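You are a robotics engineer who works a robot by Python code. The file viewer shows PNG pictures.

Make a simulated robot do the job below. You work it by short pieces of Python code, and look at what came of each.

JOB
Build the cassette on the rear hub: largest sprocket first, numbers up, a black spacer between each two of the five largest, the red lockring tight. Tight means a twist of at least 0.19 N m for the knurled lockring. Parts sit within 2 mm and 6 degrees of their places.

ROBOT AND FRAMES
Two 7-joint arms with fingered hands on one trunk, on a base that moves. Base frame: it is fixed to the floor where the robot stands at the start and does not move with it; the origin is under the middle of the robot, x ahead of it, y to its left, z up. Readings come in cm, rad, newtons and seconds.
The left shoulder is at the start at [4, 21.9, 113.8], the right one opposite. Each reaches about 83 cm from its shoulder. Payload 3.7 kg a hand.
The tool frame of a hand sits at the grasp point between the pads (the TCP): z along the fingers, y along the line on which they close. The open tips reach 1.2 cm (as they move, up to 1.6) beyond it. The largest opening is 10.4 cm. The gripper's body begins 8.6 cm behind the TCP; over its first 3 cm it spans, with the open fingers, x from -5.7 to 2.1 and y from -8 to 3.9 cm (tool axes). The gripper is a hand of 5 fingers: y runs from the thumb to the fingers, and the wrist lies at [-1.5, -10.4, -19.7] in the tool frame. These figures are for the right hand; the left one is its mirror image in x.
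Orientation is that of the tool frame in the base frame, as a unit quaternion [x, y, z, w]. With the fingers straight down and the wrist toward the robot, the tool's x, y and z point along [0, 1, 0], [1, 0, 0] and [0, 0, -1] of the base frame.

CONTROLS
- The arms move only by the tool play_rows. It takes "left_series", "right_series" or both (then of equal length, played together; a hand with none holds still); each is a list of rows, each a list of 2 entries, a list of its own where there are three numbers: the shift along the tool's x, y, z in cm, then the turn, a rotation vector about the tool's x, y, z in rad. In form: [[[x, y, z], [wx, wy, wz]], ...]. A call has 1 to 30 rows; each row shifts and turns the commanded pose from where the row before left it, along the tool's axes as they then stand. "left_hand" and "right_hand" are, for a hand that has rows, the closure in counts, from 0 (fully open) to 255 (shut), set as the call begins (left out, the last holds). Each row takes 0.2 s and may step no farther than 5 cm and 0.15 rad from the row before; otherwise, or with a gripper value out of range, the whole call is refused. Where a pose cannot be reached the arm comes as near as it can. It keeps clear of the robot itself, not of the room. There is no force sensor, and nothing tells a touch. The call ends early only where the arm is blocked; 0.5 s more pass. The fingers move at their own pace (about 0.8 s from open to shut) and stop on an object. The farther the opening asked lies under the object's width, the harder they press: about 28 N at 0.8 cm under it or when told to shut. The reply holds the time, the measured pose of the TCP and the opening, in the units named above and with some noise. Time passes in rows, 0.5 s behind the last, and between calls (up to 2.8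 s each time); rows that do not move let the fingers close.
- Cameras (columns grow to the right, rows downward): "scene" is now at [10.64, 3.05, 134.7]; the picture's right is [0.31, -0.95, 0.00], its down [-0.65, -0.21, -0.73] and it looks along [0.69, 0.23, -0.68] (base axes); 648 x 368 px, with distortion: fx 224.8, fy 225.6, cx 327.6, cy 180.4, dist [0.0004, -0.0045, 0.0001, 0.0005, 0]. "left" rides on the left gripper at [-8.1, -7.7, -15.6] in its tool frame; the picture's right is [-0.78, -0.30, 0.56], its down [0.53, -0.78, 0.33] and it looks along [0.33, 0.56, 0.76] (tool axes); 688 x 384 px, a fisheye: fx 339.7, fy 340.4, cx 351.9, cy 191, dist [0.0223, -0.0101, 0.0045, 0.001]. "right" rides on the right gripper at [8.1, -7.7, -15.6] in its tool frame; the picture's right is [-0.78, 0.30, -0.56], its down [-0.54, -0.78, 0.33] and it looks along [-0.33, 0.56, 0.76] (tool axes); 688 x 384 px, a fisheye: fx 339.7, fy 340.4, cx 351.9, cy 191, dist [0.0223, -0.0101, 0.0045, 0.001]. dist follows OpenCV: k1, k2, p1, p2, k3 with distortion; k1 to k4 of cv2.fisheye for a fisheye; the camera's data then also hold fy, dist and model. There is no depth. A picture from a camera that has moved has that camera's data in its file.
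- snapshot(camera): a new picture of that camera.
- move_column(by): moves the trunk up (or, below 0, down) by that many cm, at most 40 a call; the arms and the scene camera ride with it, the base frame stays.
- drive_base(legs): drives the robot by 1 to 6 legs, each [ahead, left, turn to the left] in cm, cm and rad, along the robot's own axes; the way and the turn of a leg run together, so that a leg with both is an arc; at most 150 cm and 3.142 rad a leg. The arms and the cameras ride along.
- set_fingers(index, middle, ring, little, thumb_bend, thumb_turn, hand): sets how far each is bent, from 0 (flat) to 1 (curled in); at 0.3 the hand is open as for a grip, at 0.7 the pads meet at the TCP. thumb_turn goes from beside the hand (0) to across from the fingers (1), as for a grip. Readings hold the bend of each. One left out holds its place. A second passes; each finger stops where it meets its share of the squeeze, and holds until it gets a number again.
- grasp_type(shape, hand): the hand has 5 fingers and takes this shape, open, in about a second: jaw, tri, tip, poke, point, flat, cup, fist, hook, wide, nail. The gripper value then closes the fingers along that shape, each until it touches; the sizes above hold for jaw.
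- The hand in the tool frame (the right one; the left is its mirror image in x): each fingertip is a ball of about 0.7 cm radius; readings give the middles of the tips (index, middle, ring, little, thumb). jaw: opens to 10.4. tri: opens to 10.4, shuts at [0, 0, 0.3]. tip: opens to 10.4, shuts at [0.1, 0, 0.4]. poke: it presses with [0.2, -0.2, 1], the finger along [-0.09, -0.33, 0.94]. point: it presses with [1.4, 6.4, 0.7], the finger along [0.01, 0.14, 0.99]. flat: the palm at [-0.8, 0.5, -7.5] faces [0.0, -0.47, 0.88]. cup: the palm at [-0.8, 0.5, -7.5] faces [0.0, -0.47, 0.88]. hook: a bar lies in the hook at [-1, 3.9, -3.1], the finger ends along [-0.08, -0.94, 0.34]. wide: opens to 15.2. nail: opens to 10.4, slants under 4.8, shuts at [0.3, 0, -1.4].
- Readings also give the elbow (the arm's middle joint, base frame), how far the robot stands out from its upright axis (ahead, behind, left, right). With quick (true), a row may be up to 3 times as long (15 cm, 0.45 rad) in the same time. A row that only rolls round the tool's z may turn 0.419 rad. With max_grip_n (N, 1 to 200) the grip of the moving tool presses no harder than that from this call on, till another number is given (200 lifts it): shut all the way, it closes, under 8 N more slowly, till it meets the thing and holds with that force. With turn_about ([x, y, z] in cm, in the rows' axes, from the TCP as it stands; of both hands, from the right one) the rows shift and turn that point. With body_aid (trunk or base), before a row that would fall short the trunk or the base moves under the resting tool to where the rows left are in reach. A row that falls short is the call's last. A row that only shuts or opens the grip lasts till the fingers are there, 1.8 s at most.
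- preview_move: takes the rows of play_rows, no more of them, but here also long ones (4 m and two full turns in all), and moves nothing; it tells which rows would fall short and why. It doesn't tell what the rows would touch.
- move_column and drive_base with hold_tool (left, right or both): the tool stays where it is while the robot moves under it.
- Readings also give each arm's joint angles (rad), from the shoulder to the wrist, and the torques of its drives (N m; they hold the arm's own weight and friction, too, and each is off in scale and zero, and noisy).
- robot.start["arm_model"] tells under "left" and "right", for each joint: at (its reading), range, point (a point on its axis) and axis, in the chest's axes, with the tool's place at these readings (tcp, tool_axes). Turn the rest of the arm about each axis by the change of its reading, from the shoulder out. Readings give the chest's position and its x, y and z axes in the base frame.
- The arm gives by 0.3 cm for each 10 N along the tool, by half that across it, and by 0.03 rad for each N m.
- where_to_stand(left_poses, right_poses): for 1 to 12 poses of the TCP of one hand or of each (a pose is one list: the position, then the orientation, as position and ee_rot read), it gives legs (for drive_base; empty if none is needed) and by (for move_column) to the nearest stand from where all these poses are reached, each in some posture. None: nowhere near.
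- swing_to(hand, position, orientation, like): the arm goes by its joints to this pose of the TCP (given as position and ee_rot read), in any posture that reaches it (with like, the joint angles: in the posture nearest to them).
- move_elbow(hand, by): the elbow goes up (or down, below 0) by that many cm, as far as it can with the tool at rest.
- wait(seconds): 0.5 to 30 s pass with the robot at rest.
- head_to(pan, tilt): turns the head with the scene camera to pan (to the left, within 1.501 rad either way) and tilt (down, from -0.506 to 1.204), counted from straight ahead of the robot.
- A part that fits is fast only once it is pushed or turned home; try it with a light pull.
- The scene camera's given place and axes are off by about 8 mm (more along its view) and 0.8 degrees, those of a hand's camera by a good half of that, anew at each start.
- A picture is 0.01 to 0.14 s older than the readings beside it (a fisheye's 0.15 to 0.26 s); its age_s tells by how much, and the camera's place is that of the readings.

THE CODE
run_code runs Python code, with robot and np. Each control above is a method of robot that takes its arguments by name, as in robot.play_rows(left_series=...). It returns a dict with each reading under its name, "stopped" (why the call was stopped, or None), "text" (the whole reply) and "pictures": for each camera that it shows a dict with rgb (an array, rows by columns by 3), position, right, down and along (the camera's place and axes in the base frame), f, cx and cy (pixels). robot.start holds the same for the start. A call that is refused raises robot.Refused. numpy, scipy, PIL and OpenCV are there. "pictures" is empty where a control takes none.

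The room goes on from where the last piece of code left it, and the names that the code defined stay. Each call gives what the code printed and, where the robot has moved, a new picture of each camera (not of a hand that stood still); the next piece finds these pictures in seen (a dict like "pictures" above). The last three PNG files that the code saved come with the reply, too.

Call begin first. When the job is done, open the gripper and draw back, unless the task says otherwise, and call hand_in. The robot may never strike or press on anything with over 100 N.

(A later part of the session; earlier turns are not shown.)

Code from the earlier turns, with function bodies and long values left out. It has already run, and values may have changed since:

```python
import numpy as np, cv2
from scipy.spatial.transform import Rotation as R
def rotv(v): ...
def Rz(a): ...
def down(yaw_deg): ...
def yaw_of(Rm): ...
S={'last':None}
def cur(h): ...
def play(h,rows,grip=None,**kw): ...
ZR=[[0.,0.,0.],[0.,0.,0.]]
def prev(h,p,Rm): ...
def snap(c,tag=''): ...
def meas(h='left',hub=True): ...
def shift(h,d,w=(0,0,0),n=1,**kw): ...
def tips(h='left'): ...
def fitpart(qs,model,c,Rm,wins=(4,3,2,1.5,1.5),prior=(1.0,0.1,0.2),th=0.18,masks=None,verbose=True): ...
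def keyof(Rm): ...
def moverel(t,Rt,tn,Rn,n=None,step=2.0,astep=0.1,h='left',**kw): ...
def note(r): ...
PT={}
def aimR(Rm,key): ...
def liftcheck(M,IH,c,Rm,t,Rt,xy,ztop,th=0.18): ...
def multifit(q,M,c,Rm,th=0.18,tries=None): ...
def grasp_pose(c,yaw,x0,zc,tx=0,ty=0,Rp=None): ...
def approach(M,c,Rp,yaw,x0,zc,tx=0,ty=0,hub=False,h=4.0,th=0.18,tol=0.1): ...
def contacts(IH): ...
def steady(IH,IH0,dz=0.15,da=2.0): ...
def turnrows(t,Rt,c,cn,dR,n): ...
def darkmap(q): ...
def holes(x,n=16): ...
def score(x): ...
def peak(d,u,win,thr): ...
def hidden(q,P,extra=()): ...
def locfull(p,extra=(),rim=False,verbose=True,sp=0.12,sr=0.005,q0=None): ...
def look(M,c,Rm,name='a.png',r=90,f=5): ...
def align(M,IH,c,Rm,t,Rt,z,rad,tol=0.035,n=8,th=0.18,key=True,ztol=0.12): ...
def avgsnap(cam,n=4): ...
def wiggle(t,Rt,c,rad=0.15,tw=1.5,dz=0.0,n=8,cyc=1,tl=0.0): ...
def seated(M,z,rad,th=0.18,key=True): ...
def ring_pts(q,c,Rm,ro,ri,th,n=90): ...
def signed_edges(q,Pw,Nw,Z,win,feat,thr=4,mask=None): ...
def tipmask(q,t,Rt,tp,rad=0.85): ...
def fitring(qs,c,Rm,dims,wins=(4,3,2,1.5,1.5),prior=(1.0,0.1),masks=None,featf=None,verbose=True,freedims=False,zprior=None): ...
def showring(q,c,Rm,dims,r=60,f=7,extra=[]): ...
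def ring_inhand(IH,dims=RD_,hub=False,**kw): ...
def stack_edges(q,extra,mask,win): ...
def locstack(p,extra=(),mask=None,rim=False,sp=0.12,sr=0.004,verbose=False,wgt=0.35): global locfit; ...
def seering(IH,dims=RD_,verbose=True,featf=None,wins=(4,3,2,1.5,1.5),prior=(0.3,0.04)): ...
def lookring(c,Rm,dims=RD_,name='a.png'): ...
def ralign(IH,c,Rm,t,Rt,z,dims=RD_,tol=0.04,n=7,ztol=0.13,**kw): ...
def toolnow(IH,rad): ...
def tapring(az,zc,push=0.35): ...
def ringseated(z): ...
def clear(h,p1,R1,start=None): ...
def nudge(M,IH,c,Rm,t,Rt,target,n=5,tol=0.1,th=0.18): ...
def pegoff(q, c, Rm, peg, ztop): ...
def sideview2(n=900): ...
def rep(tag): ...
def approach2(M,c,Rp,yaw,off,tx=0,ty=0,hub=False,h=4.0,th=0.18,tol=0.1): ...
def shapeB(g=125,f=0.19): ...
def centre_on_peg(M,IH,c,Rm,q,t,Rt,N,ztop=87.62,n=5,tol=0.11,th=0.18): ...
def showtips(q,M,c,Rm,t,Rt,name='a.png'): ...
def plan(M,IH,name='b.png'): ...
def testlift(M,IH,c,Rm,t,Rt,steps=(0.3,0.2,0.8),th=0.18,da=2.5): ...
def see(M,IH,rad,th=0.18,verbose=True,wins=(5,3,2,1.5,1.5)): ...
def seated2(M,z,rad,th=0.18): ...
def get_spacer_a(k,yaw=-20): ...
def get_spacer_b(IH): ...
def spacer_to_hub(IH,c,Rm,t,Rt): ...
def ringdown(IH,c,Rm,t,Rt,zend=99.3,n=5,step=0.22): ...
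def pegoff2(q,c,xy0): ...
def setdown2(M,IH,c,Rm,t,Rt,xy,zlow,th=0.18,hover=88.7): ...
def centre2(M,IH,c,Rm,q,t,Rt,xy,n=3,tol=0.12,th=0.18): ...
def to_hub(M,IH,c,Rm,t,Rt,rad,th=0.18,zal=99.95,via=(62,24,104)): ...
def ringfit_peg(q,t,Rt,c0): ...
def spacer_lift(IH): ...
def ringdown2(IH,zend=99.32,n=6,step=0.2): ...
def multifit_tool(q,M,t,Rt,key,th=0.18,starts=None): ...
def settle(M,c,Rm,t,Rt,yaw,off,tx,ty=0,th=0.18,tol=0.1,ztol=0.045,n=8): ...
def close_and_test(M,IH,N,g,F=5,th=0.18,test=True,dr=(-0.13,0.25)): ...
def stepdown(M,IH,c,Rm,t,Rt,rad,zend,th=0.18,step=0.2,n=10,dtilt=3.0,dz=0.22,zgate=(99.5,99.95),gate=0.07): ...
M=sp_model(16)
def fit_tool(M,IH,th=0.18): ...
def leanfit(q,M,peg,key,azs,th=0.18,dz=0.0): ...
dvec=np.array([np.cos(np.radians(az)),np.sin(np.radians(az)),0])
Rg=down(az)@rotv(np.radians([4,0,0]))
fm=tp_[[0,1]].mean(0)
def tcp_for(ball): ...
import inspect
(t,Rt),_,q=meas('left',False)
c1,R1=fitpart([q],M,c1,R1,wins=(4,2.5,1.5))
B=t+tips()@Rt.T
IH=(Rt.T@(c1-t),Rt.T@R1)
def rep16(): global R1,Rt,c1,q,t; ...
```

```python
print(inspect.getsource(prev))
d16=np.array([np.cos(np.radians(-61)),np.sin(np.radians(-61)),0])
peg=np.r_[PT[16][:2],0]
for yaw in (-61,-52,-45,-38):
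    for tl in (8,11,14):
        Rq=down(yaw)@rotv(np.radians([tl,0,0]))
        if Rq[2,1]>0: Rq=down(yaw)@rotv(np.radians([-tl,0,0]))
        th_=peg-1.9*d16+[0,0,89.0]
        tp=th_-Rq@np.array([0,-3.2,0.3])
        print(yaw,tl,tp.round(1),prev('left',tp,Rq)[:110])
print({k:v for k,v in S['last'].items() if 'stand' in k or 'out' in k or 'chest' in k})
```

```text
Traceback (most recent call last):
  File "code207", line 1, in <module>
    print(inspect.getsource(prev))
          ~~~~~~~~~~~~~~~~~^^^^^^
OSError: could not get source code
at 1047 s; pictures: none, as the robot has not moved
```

```python
d16=np.array([np.cos(np.radians(-61)),np.sin(np.radians(-61)),0])
peg=np.r_[PT[16][:2],0]
def tiltR(yaw,tl):
    Rq=down(yaw)@rotv(np.radians([tl,0,0]))
    if Rq[2,1]*tl>0: Rq=down(yaw)@rotv(np.radians([-tl,0,0]))
    return Rq
for yaw in (-61,-52,-45,-38):
    for tl in (8,11,14):
        Rq=tiltR(yaw,tl)
        th_=peg-1.9*d16+[0,0,89.0]
        tp=th_-Rq@np.array([0,-3.2,0.3])
        print(yaw,tl,tp.round(1),prev('left',tp,Rq)[:160])
print({k:v for k,v in S['last'].items() if k not in('text','pictures')})
```

```text
-61 8 [81.  22.8 88.9] left hand would fall short: row 2 (row 2: the arm is stretched; short by 0.9 cm and 0.07 rad; no clear posture reaches the last pose from here; it does with the
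-61 11 [81.  22.8 88.7] left hand would fall short: row 2 (row 2: joint 4 at its end (1 is at the shoulder); short by 1.0 cm and 0.087 rad; no clear posture reaches the last pose from 
-61 14 [81.  22.8 88.5] left hand would fall short: row 1, 2 (row 1: the arm is stretched; short by 0.4 cm and 0.035 rad; no clear posture reaches the last pose from here; it does with
-52 8 [81.4 23.1 88.9] left hand would fall short: row 1 (row 1: joint 4 at its end (1 is at the shoulder); short by 0.8 cm and 0.035 rad; no clear posture reaches the last pose from 
-52 11 [81.4 23.1 88.7] left hand would fall short: row 1 (row 1: the arm is stretched; short by 1.1 cm and 0.07 rad; no clear posture reaches the last pose from here; it does with the
-52 14 [81.4 23.1 88.5] left hand would fall short: row 1, 2 (row 1: the arm is stretched; short by 0.3 cm and 0.017 rad; no clear posture reaches the last pose from here; it does with
-45 8 [81.7 23.3 88.9] left hand would fall short: row 1 (row 1: the arm is stretched; short by 0.4 cm and 0.017 rad; no clear posture reaches the last pose from here; it does with th
-45 11 [81.7 23.3 88.7] left hand would fall short: row 2 (row 2: the arm is stretched; short by 1.0 cm and 0.07 rad; no clear posture reaches the last pose from here; it does with the
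-45 14 [81.7 23.3 88.5] left hand would fall short: row 2 (row 2: the arm is stretched; short by 1.1 cm and 0.105 rad; no clear posture reaches the last pose from here; it does with th
-38 8 [82.  23.6 88.9] every row is in reach
left fingertips at the last pose, as now bent (base frame): [[85.0, 20.2, 87.7], [86.1, 21.6, 87.7], [83.5, 25.6, 94.4], [84.2, 26.5, 95.0
-38 11 [81.9 23.6 88.7] left hand would fall short: row 2 (row 2: the arm is stretched; short by 0.7 cm and 0.087 rad; no clear posture reaches the last pose from here; it does with th
-38 14 [81.9 23.6 88.5] left hand would fall short: row 2, 3 (row 2: the arm is stretched; short by 0.4 cm and 0.052 rad; no clear posture reaches the last pose from here; it does with
{'stopped': None, 'clock': 1047.3, 'left_position': [80.32, 23.84, 90.3], 'left_ee_rot': [0.946, 0.322, -0.01, -0.032], 'left_width': 7.98, 'left_shape': 'tri', 'left_bend': [0.39, 0.39, 0.95, 0.96, 0.39, 0.99], 'left_fingertips': [[-0.89, 4.8, 0.41], [0.87, 4.72, 0.37], [2.45, -0.64, -5.6], [3.64, -0.8, -6.26], [-0.04, -4.74, 0.3]], 'left_joint angles': [1.381, 0.244, -0.97, 0.541, 1.381, -1.239, -0.754], 'left_joint torques': [18.48, 1.09, 3.17, 3.36, 0.48, 0.45, 0.0], 'left_elbow': [46.55, 36.28, 108.92], 'right_position': [59.73, 2.2, 104.82], 'right_ee_rot': [0.316, 0.873, 0.361, 0.09], 'right_width': 0.0, 'right_shape': 'fist', 'right_bend': [1.0, 1.0, 1.0, 1.0, 0.86, 0.85], 'right_fingertips': [[0.58, -0.65, -5.8], [-0.93, -0.74, -5.74], [-2.53, -1.05, -6.2], [-3.67, -0.9, -6.69], [1.98, 1.81, -1.95]], 'right_joint angles': [1.424, 1.075, -1.457, 2.173, -2.403, 0.26, -2.293], 'right_joint torques': [10.68, 1.64, 5.99, 0.49, -0.2, -0.73, 0.01], 'right_elbow': [32.65, -40.71, 111.53], "left joints allow a turn about the tool's z of": [0.0, -1.92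], 'trunk travel left (down, up)': [-37.5, 9.6], 'robot x, y, heading': [11.78, 8.01, 0.003], 'stands out': [75.1, 36.0, 35.1, 55.5], 'chest position': [12.24, 7.98, 113.35], 'chest axes': [[1.0, 0.0038, -0.0027], [-0.0038, 1.0, 0.0008], [0.0027, -0.0008, 1.0]], 'head pan, tilt': [0.449, 0.798]}
at 1047 s; pictures: scene
```

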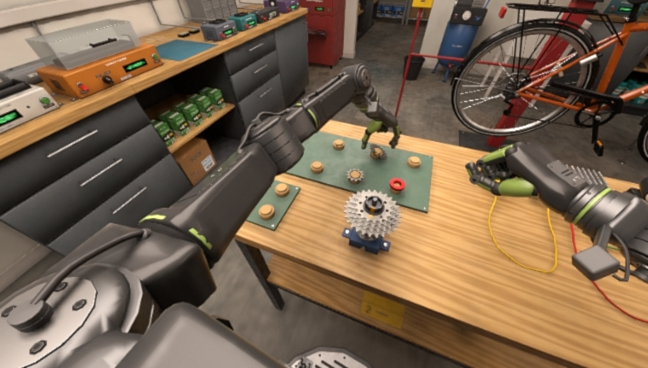

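```python
Rq=tiltR(-55,14); th_=peg-1.9*d16+[0,0,89.0]; tp=th_-Rq@np.array([0,-3.2,0.3])
print(prev('left',tp,Rq))
print(robot.where_to_stand(left_poses=[list(map(float,np.r_[tp,R.from_matrix(Rq).as_quat()]))]))
note(robot.head_to(pan=0.0,tilt=1.2))
ps=snap('scene')
from PIL import Image
Image.fromarray(ps['rgb']).resize((1296,736),Image.LANCZOS).save('a.png')
print({k:v for k,v in ps.items() if k!='rgb'})
```

```text
left hand would fall short: row 1, 2 (row 1: the arm is stretched; short by 0.3 cm and 0.035 rad; no clear posture reaches the last pose from here; it does with the base 10.0 cm ahead and 0.0 to the left; it does with the tool turned by [0.297, -0.419, -0.122] rad about the base axes; with body_aid the robot looks for a place from which the rows are in reach)
left fingertips at the last pose, as now bent (base frame): [[83.0, 18.9, 86.9], [84.5, 19.9, 86.9], [83.6, 23.9, 94.0], [84.5, 24.5, 94.7], [78.4, 26.9, 89.3]]
{'stopped': None, 'text': 'legs: [[15.0, 0.0, 0.0]]\nby: 0.0', 'legs': [[15.0, 0.0, 0.0]], 'by': 0.0, 'pictures': {}}
{'position': array([ 20.23,   8.04, 130.99]), 'right': array([ 0.005, -1.   , -0.001]), 'down': array([-0.933, -0.004, -0.359]), 'along': array([ 0.359,  0.002, -0.933]), 'f': 224.8, 'cx': 327.6, 'cy': 180.4, 'fy': 225.6, 'dist': array([ 0.   , -0.004,  0.   ,  0.001,  0.   ]), 'model': 'radial', 'age_s': 0.085, 'cam': 'scene', 'tag': '', 'read': {'stopped': None, 'clock': 1048.6, 'left_position': [80.39, 23.77, 90.41], 'left_ee_rot': [0.946, 0.322, -0.01, -0.032], 'left_width': 7.98, 'left_shape': 'tri', 'left_bend': [0.39, 0.39, 0.95, 0.96, 0.39, 0.99], 'left_fingertips': [[-0.89, 4.8, 0.41], [0.87, 4.72, 0.37], [2.45, -0.64, -5.6], [3.64, -0.8, -6.26], [-0.04, -4.74, 0.3]], 'left_joint angles': [1.381, 0.243, -0.97, 0.538, 1.382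, -1.239, -0.756], 'left_joint torques': [18.9, 0.37, 3.26, 3.14, 0.48, 0.49, -0.02], 'left_elbow': [46.55, 36.28, 108.92], 'right_position': [59.73, 2.22, 104.82], 'right_ee_rot': [0.316, 0.873, 0.361, 0.09], 'right_width': 0.0, 'right_shape': 'fist', 'right_bend': [1.0, 1.0, 1.0, 1.0, 0.86, 0.85], 'right_fingertips': [[0.58, -0.65, -5.8], [-0.93, -0.74, -5.74], [-2.53, -1.05, -6.2], [-3.67, -0.9, -6.69], [1.98, 1.81, -1.95]], 'right_joint angles': [1.424, 1.075, -1.457, 2.175, -2.403, 0.26, -2.293], 'right_joint torques': [10.63, 1.52, 5.96, 0.42, -0.22, -0.73, 0.01], 'right_elbow': [32.65, -40.71, 111.53], 'trunk travel left (down, up)': [-37.5, 9.6], 'robot x, y, heading': [11.78, 8.01, 0.003], 'stands out': [75.1, 36.0, 35.1, 55.5], 'chest position': [12.24, 8.0, 113.35], 'chest axes': [[1.0, 0.0038, -0.0027], [-0.0038, 1.0, 0.0006], [0.0027, -0.0006, 1.0]], 'head pan, tilt': [0.002, 1.201]}, 'id': 852}
at 1049 s; pictures: scene, a.png
```

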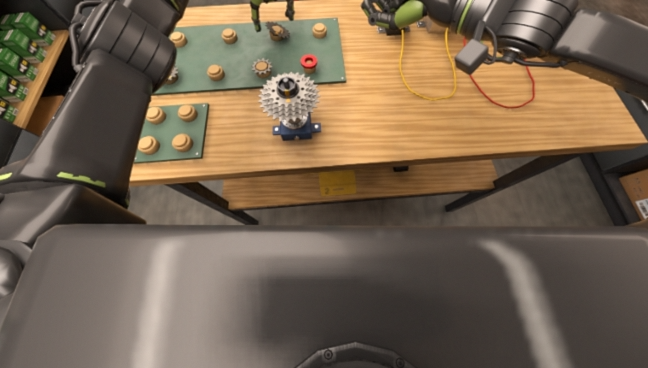

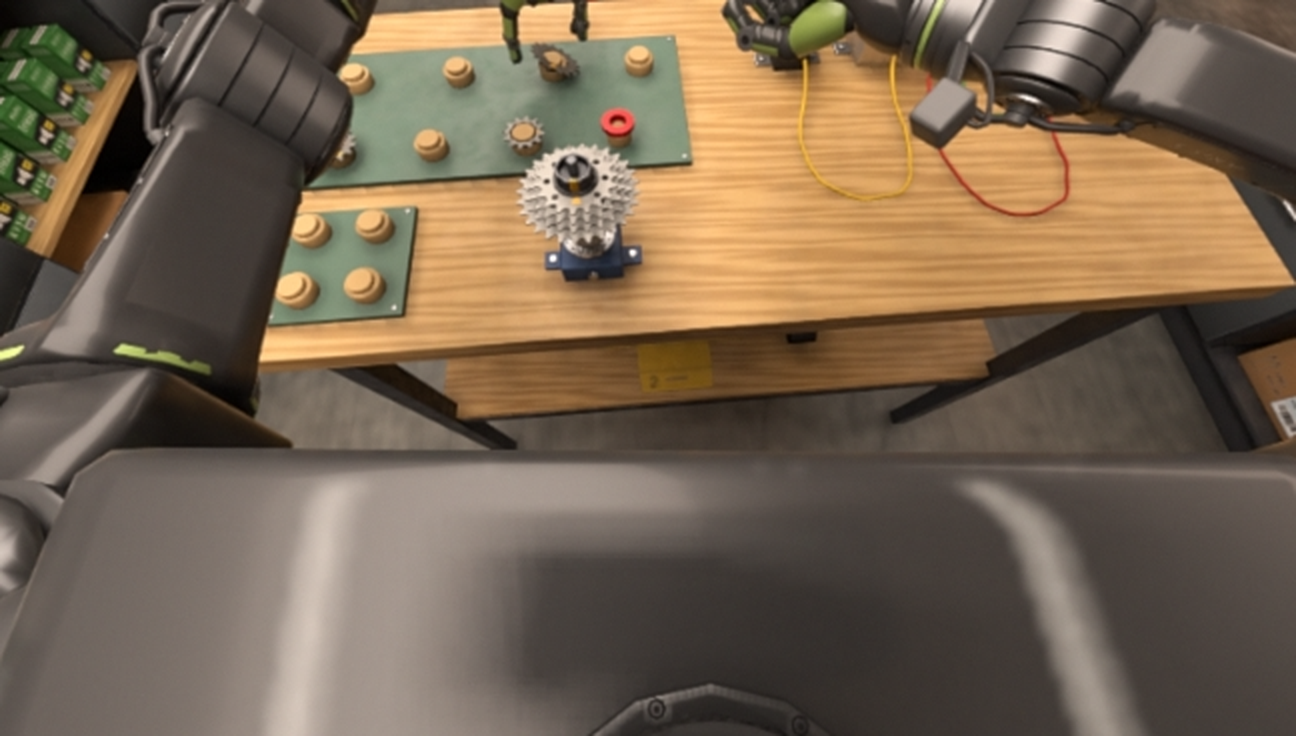

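```python
note(robot.head_to(pan=0.449,tilt=0.798))
for yaw in (-61,-52):
    for tl in (10,13):
        for ty in (8,12,16,20):
            Rq=tiltR(yaw,tl)@rotv(np.radians([0,ty,0]))
            if Rq[2,0]<0: Rq=tiltR(yaw,tl)@rotv(np.radians([0,-ty,0]))
            th_=peg-1.9*d16+[0,0,89.0]
            tp=th_-Rq@np.array([0,-3.2,0.3])
            bi=tp+Rq@[-0.89,3.2,0.45]; bm=tp+Rq@[0.87,3.2,0.42]
            print(yaw,tl,ty,(bi-peg).round(2),(bm-peg).round(2),prev('left',tp,Rq)[:22])
```

```text
-61 10 8 [ 1.36 -4.23 87.62] [ 2.9  -3.43 87.89] every row is in reach

-61 10 12 [ 1.37 -4.21 87.56] [ 2.91 -3.44 87.95] every row is in reach

-61 10 16 [ 1.39 -4.19 87.51] [ 2.91 -3.45 88.01] every row is in reach

-61 10 20 [ 1.41 -4.16 87.45] [ 2.9  -3.46 88.07] every row is in reach

-61 13 8 [ 1.32 -4.16 87.29] [ 2.87 -3.37 87.56] every row is in reach

-61 13 12 [ 1.33 -4.13 87.24] [ 2.88 -3.38 87.62] every row is in reach

-61 13 16 [ 1.35 -4.11 87.18] [ 2.88 -3.4  87.68] every row is in reach

-61 13 20 [ 1.37 -4.09 87.13] [ 2.87 -3.41 87.74] every row is in reach

-52 10 8 [ 2.25 -3.8  87.62] [ 3.65 -2.76 87.89] every row is in reach

-52 10 12 [ 2.26 -3.78 87.56] [ 3.66 -2.77 87.95] every row is in reach

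-52 10 16 [ 2.28 -3.75 87.51] [ 3.66 -2.79 88.01] every row is in reach

-52 10 20 [ 2.29 -3.73 87.45] [ 3.66 -2.8  88.07] every row is in reach

-52 13 8 [ 2.2  -3.73 87.29] [ 3.61 -2.71 87.56] every row is in reach

-52 13 12 [ 2.21 -3.71 87.24] [ 3.62 -2.72 87.62] every row is in reach

-52 13 16 [ 2.22 -3.68 87.18] [ 3.62 -2.74 87.68] every row is in reach

-52 13 20 [ 2.24 -3.66 87.13] [ 3.62 -2.76 87.74] every row is in reach
at 1050 s; pictures: scene
```

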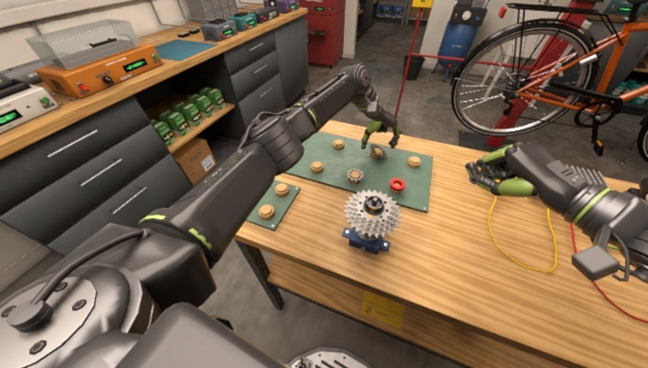

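```python
Rq=tiltR(-61,13)@rotv(np.radians([0,8,0]))
if Rq[2,0]<0: Rq=tiltR(-61,13)@rotv(np.radians([0,-8,0]))
shift('left',[0,0,2.0],n=2)
play('left',[ZR]*4,118,max_grip_n=5); print(tips()[[0,1,4]].round(2).tolist(),S['last']['left_bend'])
b0=S['last']['left_bend']
note(robot.set_fingers(index=b0[0]+0.035,middle=b0[1]+0.035,hand='left')); print(tips()[[0,1,4]].round(2).tolist(),S['last']['left_bend'])
note(robot.set_fingers(index=b0[0]+0.07,middle=b0[1]+0.07,hand='left')); print(tips()[[0,1,4]].round(2).tolist(),S['last']['left_bend'])
note(robot.set_fingers(index=b0[0],middle=b0[1],hand='left')); print(tips()[[0,1,4]].round(2).tolist(),S['last']['left_bend'])
def thumb_tcp(xb,z): return peg+xb*d16+[0,0,z]-Rq@tips()[4]
(t,Rt),_,q=meas('left',False)
moverel(t,Rt,thumb_tcp(-1.9,91.6),Rq,step=1.0,astep=0.06)
def rep16():
    global c1,R1,t,Rt,q,B
    (t,Rt),_,q=meas('left',False)
    c1,R1=multifit(q,M,c1,R1)
    B=t+tips()@Rt.T; n16=np.array([-d16[1],d16[0],0]); P=np.c_[(B-peg)@d16,(B-peg)@n16,B[:,2]]
    print(' plate off d,n',((c1-peg)@d16).round(2),((c1-peg)@n16).round(2),'z',c1[2].round(2),'az',np.degrees(np.arctan2(R1[1,2],R1[0,2])).round(0),'tilt',np.degrees(np.arccos(R1[2,2])).round(1),'balls',P[[0,1,4]].round(2).tolist())
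    contacts((Rt.T@(c1-t),Rt.T@R1))
rep16(); showtips(q,M,c1,R1,t,Rt)
```

```text
[[-0.85, 3.55, 0.43], [0.91, 3.49, 0.4], [-0.03, -3.47, 0.37]] [0.48, 0.49, 0.95, 0.96, 0.49, 1.0]
[[-0.56, 3.3, 0.44], [1.06, 3.04, 0.42], [0.03, -3.58, 0.3]] [0.51, 0.52, 0.95, 0.96, 0.48, 1.0]
[[-0.65, 2.7, 0.42], [1.09, 2.54, 0.34], [0.03, -3.58, 0.3]] [0.55, 0.56, 0.95, 0.96, 0.49, 1.0]
[[-0.55, 3.49, 0.45], [1.11, 3.44, 0.47], [0.03, -3.58, 0.3]] [0.48, 0.49, 0.95, 0.96, 0.49, 1.0]
fit c [80.674 23.351 87.693] tilt [ 13.5  -24.19] key 179.52 inl [(85, 108)] sd [0.03  0.008 0.052] [0.24 0.22 0.11]
 plate off d,n 0.66 0.01 z 87.69 az -61.0 tilt 28.9 balls [[4.96, -0.61, 89.8], [4.95, 1.03, 90.02], [-1.88, -0.08, 91.63]]
  r [2.81 2.82 3.33 4.13] depth [-4.01 -4.2  -9.06 -2.31] bend [0.48, 0.49, 0.95, 0.96, 0.49, 1.0]
at 1057 s; pictures: scene, left, a.png
```

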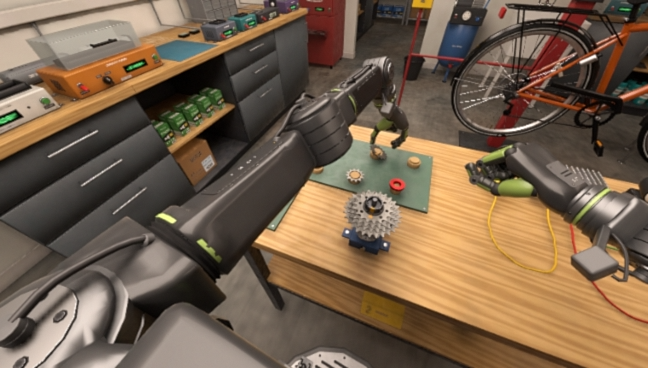

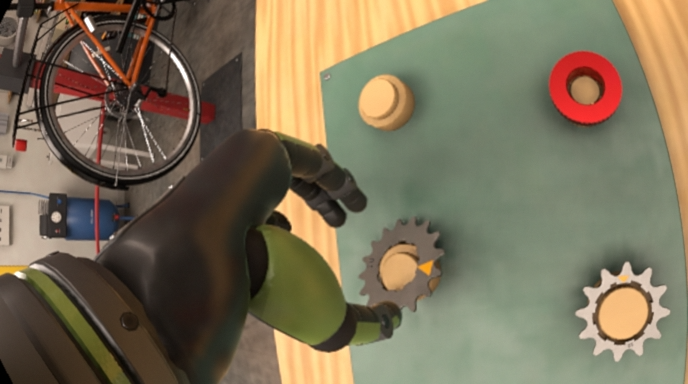

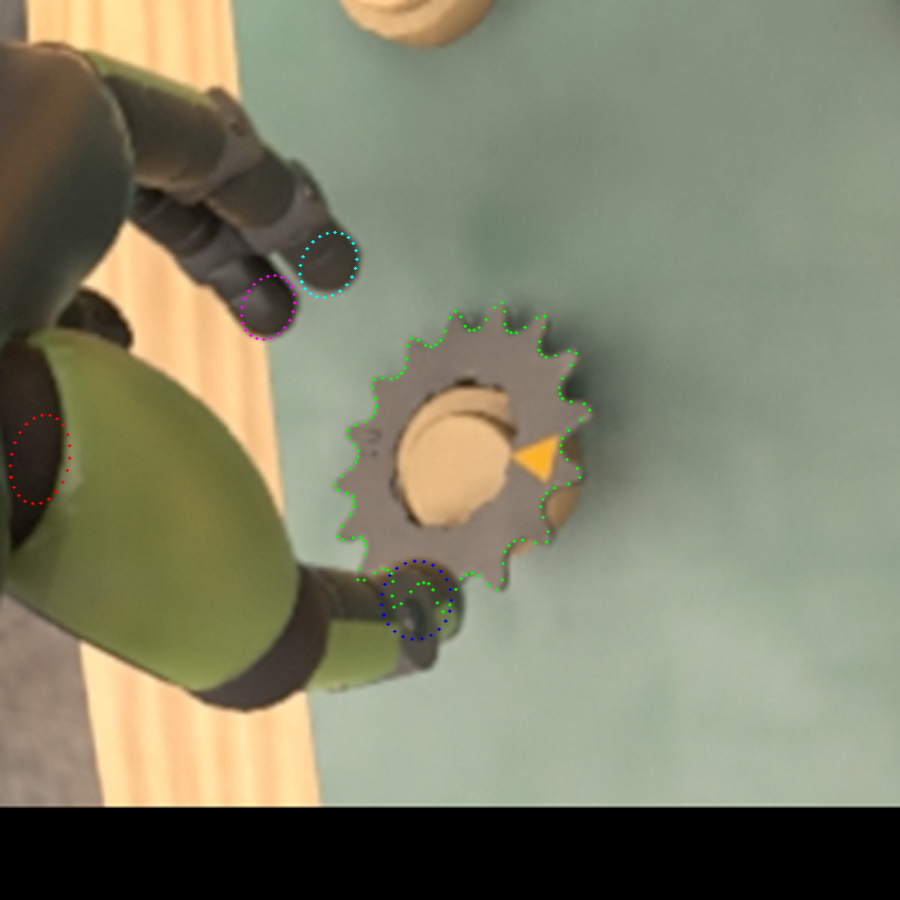

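```python
for z in (90.4,89.9,89.65,89.45,89.3,89.18,89.08,89.0):
    moverel(t,Rt,thumb_tcp(-1.9,z),Rq,step=0.5)
    print('target',z); rep16()
    tl=np.degrees(np.arccos(R1[2,2]))
    if tl<11.5 or abs((c1-peg)@d16-0.66)>0.35: break
showtips(q,M,c1,R1,t,Rt)
```

```text
!! left hand out of reach, approached as far as the arm can: row 3 (row 3: the arm is stretched; short by 0.5 cm and 0.0 rad)
target 90.4
fit c [80.672 23.333 87.775] tilt [ 13.72 -24.44] key 179.79 inl [(86, 103)] sd [0.032 0.007 0.056] [0.24 0.24 0.11]
 plate off d,n 0.68 0.0 z 87.78 az -61.0 tilt 29.3 balls [[4.95, -0.63, 88.84], [4.95, 1.02, 89.05], [-1.88, -0.1, 90.67]]
  r [3.27 3.26 2.93 3.65] depth [-3.11 -3.3  -8.12 -1.37] bend [0.48, 0.49, 0.95, 0.96, 0.49, 1.0]
target 89.9
fit c [80.674 23.312 87.773] tilt [ 13.28 -22.1 ] key 179.51 inl [(74, 101)] sd [0.031 0.007 0.05 ] [0.26 0.25 0.11]
 plate off d,n 0.7 -0.01 z 87.77 az -59.0 tilt 26.7 balls [[4.85, -0.59, 88.16], [4.85, 1.05, 88.38], [-1.98, -0.06, 90.01]]
  r [3.59 3.58 2.43 3.39] depth [-2.29 -2.51 -7.6  -0.88] bend [0.48, 0.49, 0.95, 0.96, 0.49, 1.0]
target 89.65
fit c [80.689 23.327 87.765] tilt [ 12.83 -19.04] key 179.1 inl [(71, 100)] sd [0.033 0.007 0.053] [0.27 0.24 0.11]
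 plate off d,n 0.69 0.01 z 87.76 az -56.0 tilt 23.6 balls [[4.86, -0.61, 88.02], [4.87, 1.04, 88.23], [-1.98, -0.01, 89.8]]
  r [3.78 3.76 1.98 3.26] depth [-1.96 -2.22 -7.56 -0.89] bend [0.48, 0.49, 0.95, 0.96, 0.49, 1.0]
target 89.45
fit c [80.864 23.241 88.024] tilt [ 13.13 -12.35] key -176.32 inl [(46, 62)] sd [0.053 0.011 0.087] [0.59 0.41 0.27]
 plate off d,n 0.85 0.12 z 88.02 az -43.0 tilt 18.3 balls [[5.02, -0.7, 87.69], [5.02, 0.95, 87.9], [-1.82, -0.16, 89.48]]
  r [4.18 4.07 0.85 3.  ] depth [-0.94 -1.3  -7.16 -0.64] bend [0.48, 0.49, 0.95, 0.96, 0.48, 1.0]
!! left hand out of reach, approached as far as the arm can: row 1 (row 1: joint 4 at its end (1 is at the shoulder); short by 0.4 cm and 0.0 rad)
target 89.3
fit c [80.908 23.239 87.943] tilt [11.66 -9.79] key -176.7 inl [(61, 73)] sd [0.032 0.007 0.048] [0.32 0.35 0.16]
 plate off d,n 0.88 0.16 z 87.94 az -40.0 tilt 15.4 balls [[4.96, -0.66, 87.63], [4.96, 0.99, 87.84], [-1.88, -0.13, 89.42]]
  r [4.13 4.04 0.69 3.06] depth [-0.72 -1.08 -7.18 -0.8 ] bend [0.48, 0.49, 0.95, 0.96, 0.48, 1.0]
target 89.18
fit c [81.009 23.237 88.019] tilt [ 7.23 -6.  ] key -176.21 inl [(67, 77)] sd [0.03  0.006 0.055] [0.59 0.31 0.13]
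 plate off d,n 0.93 0.25 z 88.02 az -40.0 tilt 9.4 balls [[4.97, -0.68, 87.41], [5.0, 0.9, 87.7], [-1.88, -0.14, 89.2]]
  r [4.19 4.12 0.91 2.98] depth [-0.05 -0.44 -6.85 -0.81] bend [0.48, 0.49, 0.95, 0.96, 0.48, 1.0]
at 1065 s; pictures: scene, left, a.png
```

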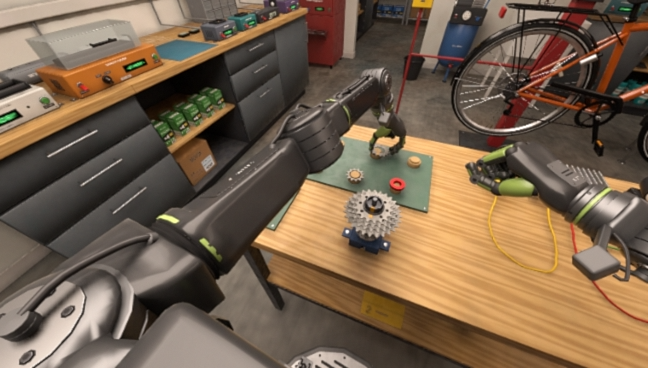

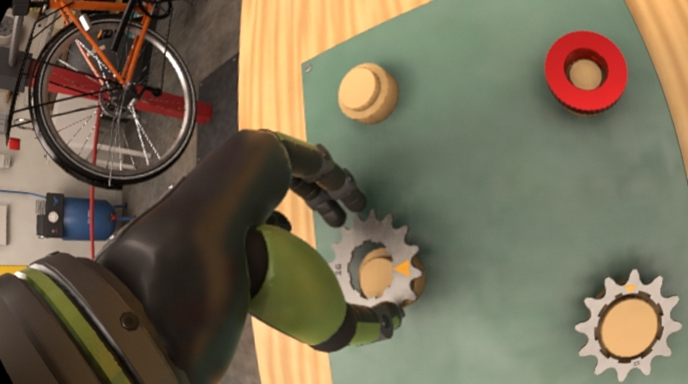

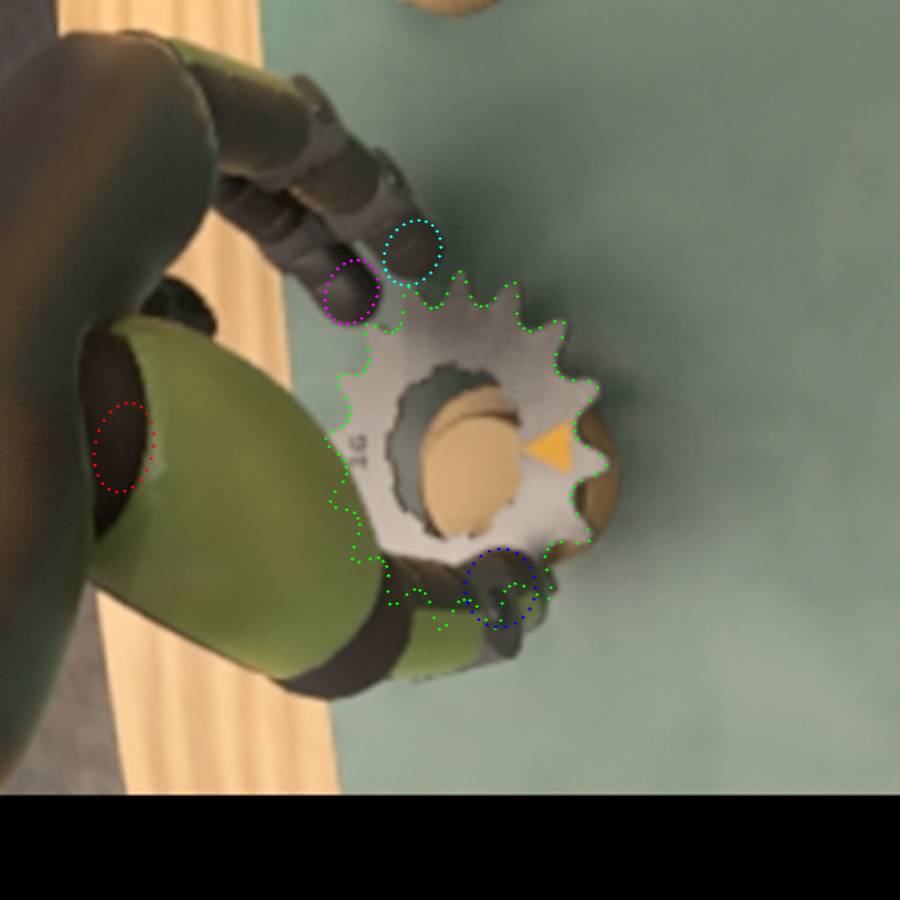

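```python
shift('left',[0,0,-0.08],n=1); rep16()
bi,bm=0.48,0.49
for i in range(3):
    bi+=0.022; bm+=0.024
    note(robot.set_fingers(index=bi,middle=bm,hand='left')); rep16()
    P=(B-c1)@R1; dep=(-P[:2,2]-0.09)
    if dep.max()<-0.45 or np.degrees(np.arccos(R1[2,2]))>16: break
showtips(q,M,c1,R1,t,Rt)
```

```text
fit c [80.995 23.235 88.139] tilt [ 1.59 -0.24] key -177.61 inl [(67, 81)] sd [0.022 0.006 0.035] [0.39 0.26 0.12]
 plate off d,n 0.92 0.24 z 88.14 az -8.0 tilt 1.6 balls [[4.82, -0.62, 87.24], [4.85, 0.96, 87.53], [-2.02, -0.08, 89.05]]
  r [4.   4.01 1.65 2.98] depth [ 0.76  0.43 -6.41 -0.94] bend [0.48, 0.49, 0.95, 0.96, 0.48, 1.0]
fit c [80.84  23.431 88.167] tilt [ 0.98 -0.18] key -177.13 inl [(59, 75)] sd [0.027 0.007 0.042] [0.55 0.27 0.15]
 plate off d,n 0.67 0.19 z 88.17 az -10.0 tilt 1.0 balls [[4.62, -0.67, 87.28], [4.62, 0.97, 87.59], [-2.03, -0.08, 89.04]]
  r [4.05 4.02 1.92 2.73] depth [ 0.77  0.43 -6.36 -0.93] bend [0.5, 0.51, 0.95, 0.96, 0.48, 1.0]
fit c [80.976 23.924 86.841] tilt [-2.39  1.35] key -176.96 inl [(51, 69)] sd [0.033 0.006 0.055] [0.62 0.4  0.18]
 plate off d,n 0.31 0.55 z 86.84 az 151.0 tilt 2.7 balls [[4.41, -0.64, 87.39], [4.29, 1.0, 87.65], [-2.03, -0.08, 89.05]]
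  r [4.29 4.04 2.49 2.32] depth [-0.5  -0.72 -7.55 -2.41] bend [0.52, 0.53, 0.95, 0.96, 0.48, 1.0]
at 1068 s; pictures: scene, left, a.png
```

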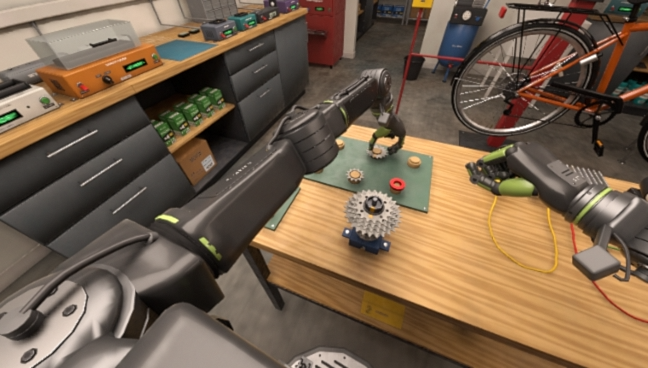

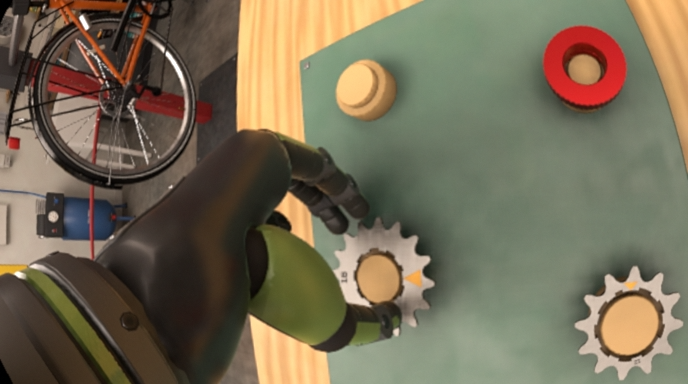

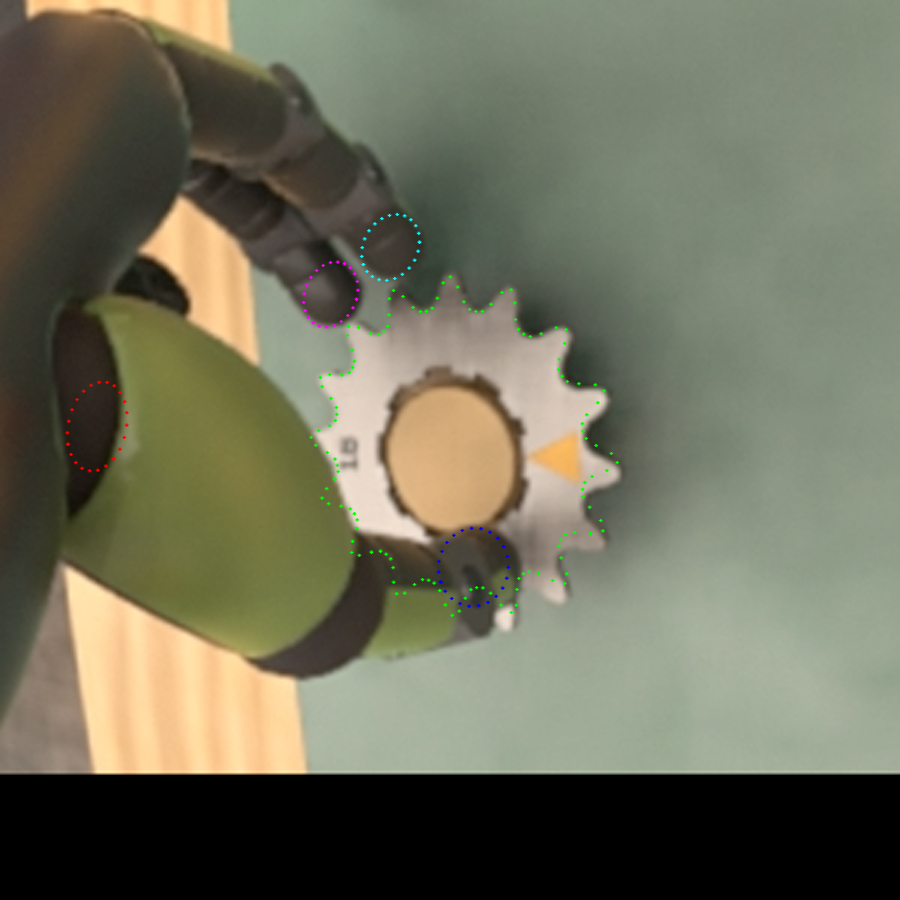

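```python
note(robot.set_fingers(index=0.45,middle=0.45,hand='left'))
Rm_=cur('left')[1]
play('left',[[[0,0,-1.0],[0,0,0]]]*4)
play('left',[ZR]*3,50,max_grip_n=5)
(t,Rt),_,q=meas('left',False)
c,Rm=multifit(q,M,np.r_[PT[16][:2],87.62],Rz(np.radians(-177)))
print(c,keyof(Rm),c[:2]-np.array(PT[16][:2]))
showtips(q,M,c,Rm,t,Rt)
```

```text
fit c [80.46  23.91  87.581] tilt [ 0.18 -0.06] key -177.66 inl [(117, 125)] sd [0.016 0.007 0.03 ] [0.26 0.23 0.09]
[80.46  23.91  87.581] -177.66166667250542 [ 0.117 -0.017]
at 1071 s; pictures: scene, left, a.png
```

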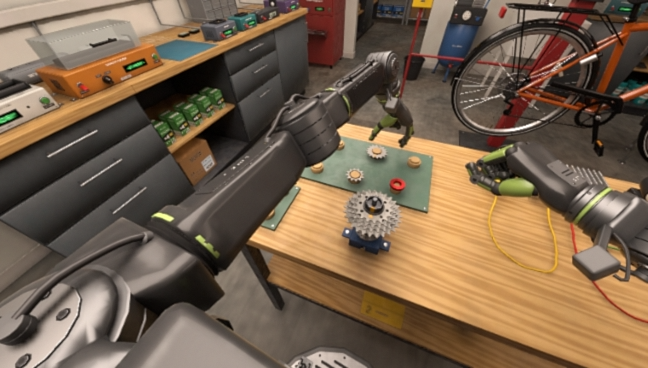

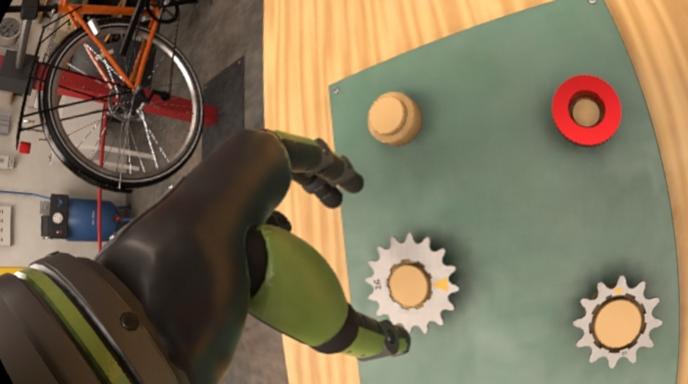

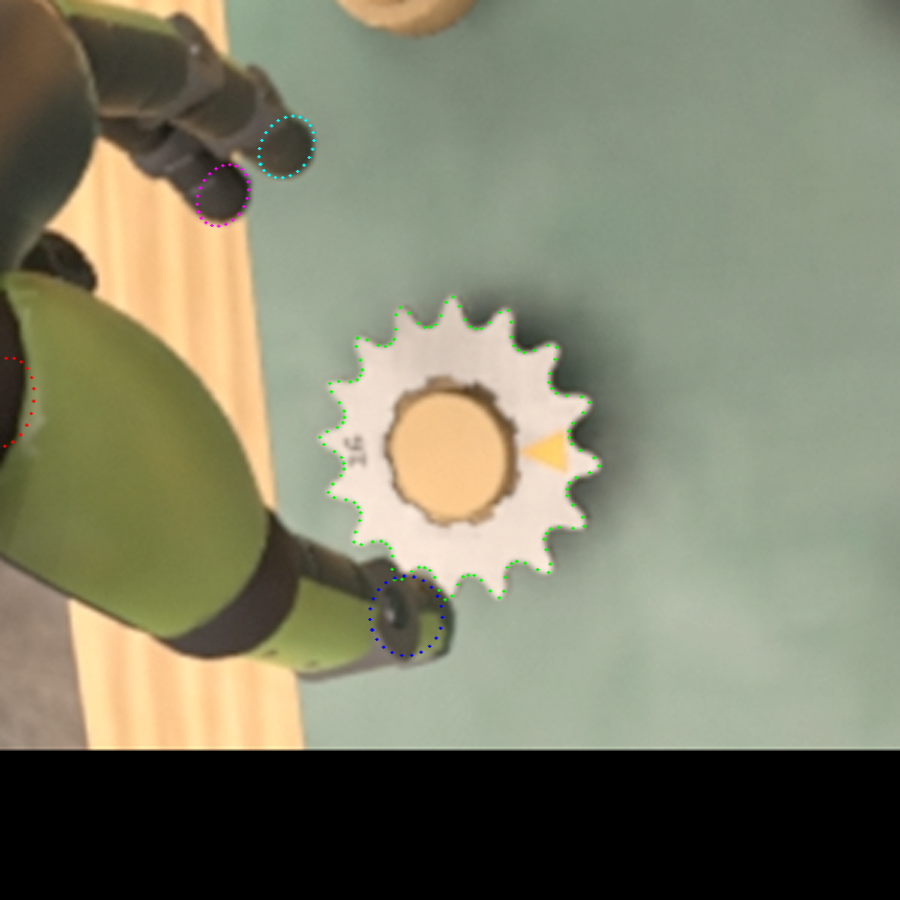

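```python
ZTOP=87.62
c=np.r_[c[:2],87.62]; Rm=Rz(np.radians(keyof(Rm)))
off=[0.03,0,0.335]
IH,c,Rm,q,t,Rt=approach2(M,c,Rm,-30,off,tx=0.15)
IH,c,Rm,q,t,Rt=settle(M,c,Rm,t,Rt,-30,off,0.15)
showtips(q,M,c,Rm,t,Rt); print(tips()[[0,1,4]].round(2).tolist())
```

```text
approach 0 part [80.522 23.915 87.539] -177.7 in hand [ 0.051 -0.022  0.303] [-0.2 -0.3]
fit c [80.521 23.919 87.536] tilt [-0.39  0.11] key -177.81 inl [(93, 99)] sd [0.018 0.006 0.026] [0.27 0.22 0.11]
settle 0 TCP [80.511 23.862 87.843] in hand [ 0.054 -0.021  0.306] [-0.1 -0.3]
  r [4.99 4.82 2.48 4.95] depth [ 0.09  0.04 -5.99 -0.13] bend [0.38, 0.38, 0.95, 0.96, 0.37, 0.98]
[[-0.9, 4.88, 0.47], [0.88, 4.73, 0.41], [0.03, -4.97, 0.29]]
at 1077 s; pictures: scene, left, a.png
```

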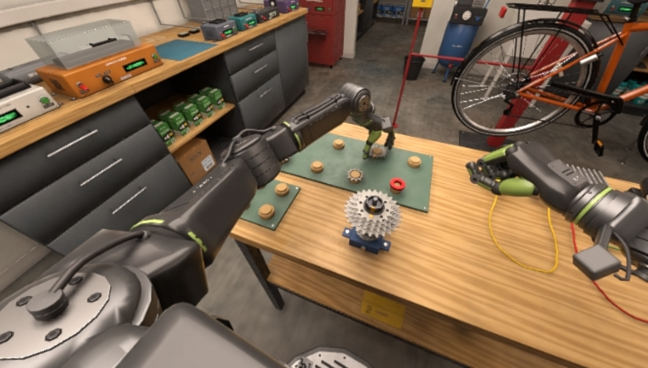

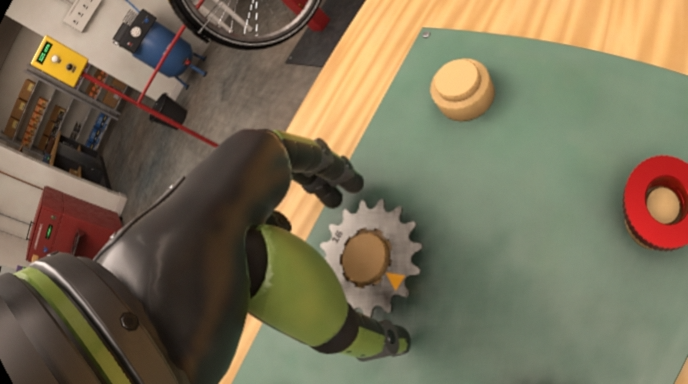

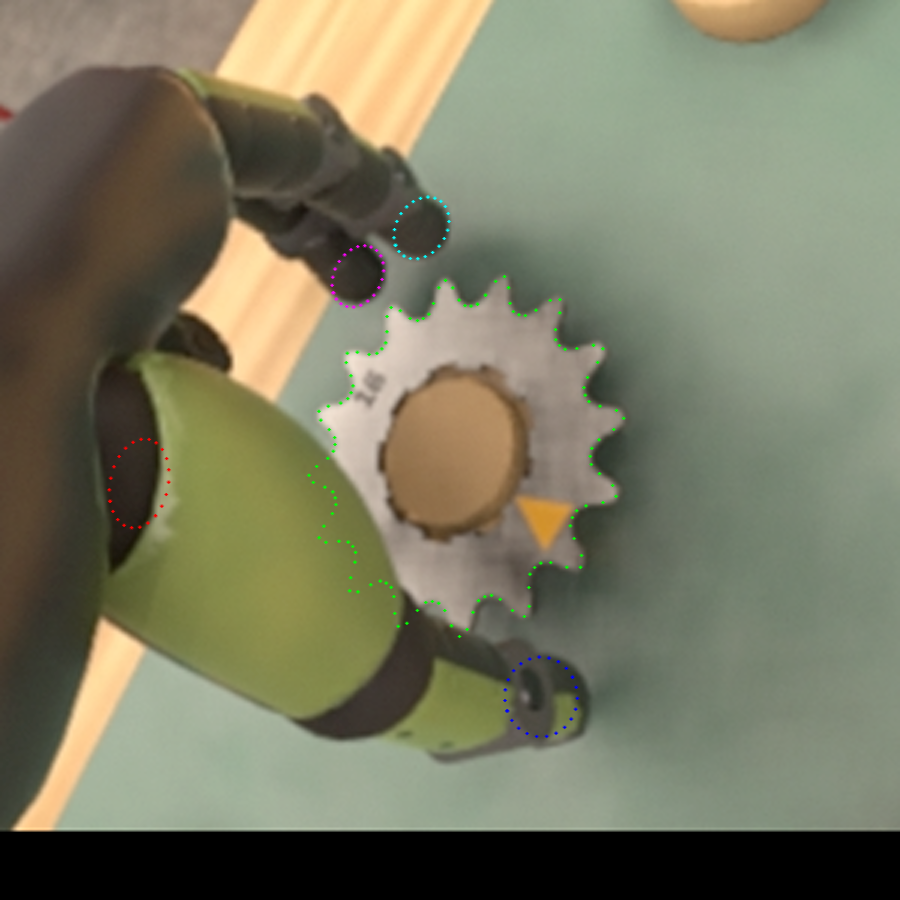

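```python
play('left',[ZR]*4,80,max_grip_n=5)
def avgdepth(M,IH,n=3,th=0.18):
    L=[];T=[];Rs=[]
    for i in range(n):
        (t,Rt),_,q=meas('left',False); c,Rm=fitpart([q],M,t+Rt@IH[0],Rt@IH[1],wins=(4,2.5,1.5,1.5),th=th,verbose=False)
        L.append(Rt.T@(c-t)); Rs.append(Rt.T@Rm); note(robot.wait(seconds=0.5)); T.append(tips())
    IH=(np.mean(L,0),R.from_matrix(np.array(Rs)).mean().as_matrix()); P=(np.mean(T,0)-IH[0])@IH[1]
    dep=(-P[:,2]-0.09)[[0,1,4]]
    print('IH',IH[0],np.degrees(IH[1][:2,2]).round(1),'c',c,'r',np.linalg.norm(P[:,:2],axis=1)[[0,1,4]].round(2),'depth',dep.round(3))
    return dep,IH,c,Rm,q,t,Rt
for i in range(4):
    dep,IH,c,Rm,q,t,Rt=avgdepth(M,IH)
    e=0.5*(dep[:2].mean()+0.03)+0.5*(dep[2]+0.12)
    if abs(e)<0.03 or i==3: break
    shift('left',[0,0,e],n=1)
```

```text
IH [-0.013 -0.082  0.169] [0.2 0.1] c [80.457 23.904 87.647] r [4.49 4.44 4.22] depth [0.133 0.127 0.002]
IH [ 0.011 -0.065  0.251] [0.1 0. ] c [80.466 23.916 87.626] r [4.48 4.42 4.24] depth [ 0.059  0.055 -0.089]
IH [ 0.005 -0.07   0.252] [0.2 0.2] c [80.445 23.923 87.656] r [4.49 4.43 4.23] depth [ 0.049  0.043 -0.08 ]
IH [ 0.019 -0.05   0.335] [0.2 0. ] c [80.478 23.921 87.627] r [4.47 4.41 4.25] depth [-0.024 -0.03  -0.174]
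at 1086 s; pictures: scene, left
```

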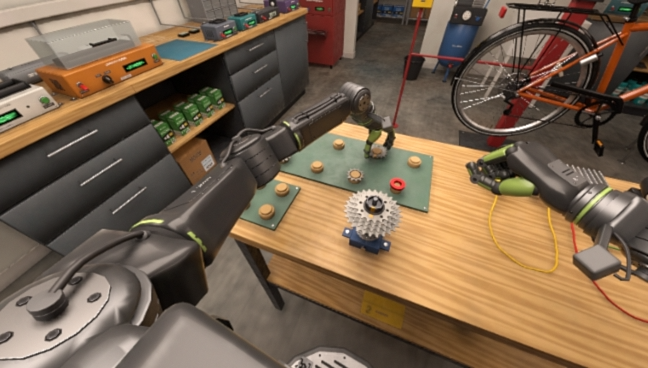

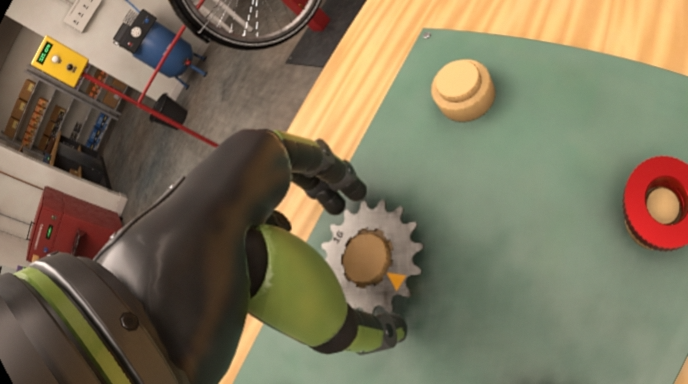

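```python
ok,IH,c,Rm,q,t,Rt=close_and_test(M,IH,16,119,F=5)
```

```text
fit c [80.44  23.928 87.666] tilt [ 0.2  -0.05] key -177.62 inl [(82, 92)] sd [0.018 0.006 0.028] [0.28 0.25 0.09]
  in hand [ 0.004 -0.082  0.327] tilt [0.18 0.28] w 6.42
  r [3.96 4.   2.56 4.01] depth [-0.01 -0.08 -6.79 -0.16] bend [0.46, 0.46, 1.0, 1.0, 0.44, 0.99]
fit c [80.446 23.935 87.653] tilt [ 0.14 -0.13] key -177.62 inl [(82, 92)] sd [0.018 0.006 0.028] [0.28 0.26 0.09]
  in hand [ 0.01  -0.078  0.336] tilt [0.08 0.27] w 6.42
  r [3.96 4.   2.56 4.02] depth [-0.02 -0.09 -6.8  -0.17] bend [0.46, 0.46, 1.0, 1.0, 0.44, 0.99]
[[-0.83, 3.79, 0.42], [0.94, 3.81, 0.36], [-0.16, -4.09, 0.24]]
  drift 0.011 0.1 OK
plate-peg [0.113 0.016] 72
fit c [80.474 23.964 87.735] tilt [-0.04  0.02] key -178.37 inl [(80, 94)] sd [0.019 0.006 0.03 ] [0.28 0.26 0.09]
  in hand [ 0.058 -0.069  0.372] tilt [-0.09  0.01] w 6.42
  r [3.96 3.98 2.47 4.02] depth [-0.04 -0.1  -6.87 -0.2 ] bend [0.46, 0.46, 1.0, 1.0, 0.44, 1.0]
  drift 0.061 0.79 OK
fit c [80.503 23.899 87.941] tilt [ 0.07 -0.04] key -177.81 inl [(81, 93)] sd [0.018 0.006 0.028] [0.29 0.25 0.09]
  in hand [ 0.031 -0.077  0.367] tilt [0.01 0.19] w 6.42
  r [3.96 3.99 2.48 4.01] depth [-0.05 -0.11 -6.87 -0.18] bend [0.46, 0.46, 1.0, 1.0, 0.44, 0.99]
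  drift 0.038 0.22 OK
fit c [80.542 23.95  88.38 ] tilt [-0.02 -0.07] key -177.76 inl [(76, 92)] sd [0.02  0.006 0.032] [0.33 0.29 0.1 ]
  in hand [ 0.051 -0.059  0.406] tilt [-0.06  0.11] w 6.42
  r [3.95 3.97 2.47 4.03] depth [-0.08 -0.14 -6.9  -0.23] bend [0.46, 0.46, 1.0, 1.0, 0.44, 0.99]
  drift 0.084 0.26 OK
fit c [80.533 23.952 88.385] tilt [ 0.04 -0.14] key -177.78 inl [(78, 91)] sd [0.019 0.006 0.032] [0.31 0.29 0.1 ]
  in hand [ 0.052 -0.059  0.407] tilt [-0.09  0.19] w 6.42
  r [3.95 3.97 2.48 4.03] depth [-0.09 -0.15 -6.9  -0.22] bend [0.46, 0.46, 1.0, 1.0, 0.44, 0.99]
  drift 0.001 0.09 OK
fit c [80.533 23.951 88.39 ] tilt [ 0.03 -0.03] key -177.77 inl [(78, 92)] sd [0.02  0.006 0.033] [0.32 0.29 0.1 ]
  in hand [ 0.048 -0.06   0.403] tilt [-0.    0.13] w 6.42
  r [3.95 3.97 2.47 4.03] depth [-0.08 -0.14 -6.9  -0.22] bend [0.46, 0.46, 1.0, 1.0, 0.44, 0.99]
  drift 0.005 0.06 OK
ok True
at 1097 s; pictures: scene, left, a.png
```

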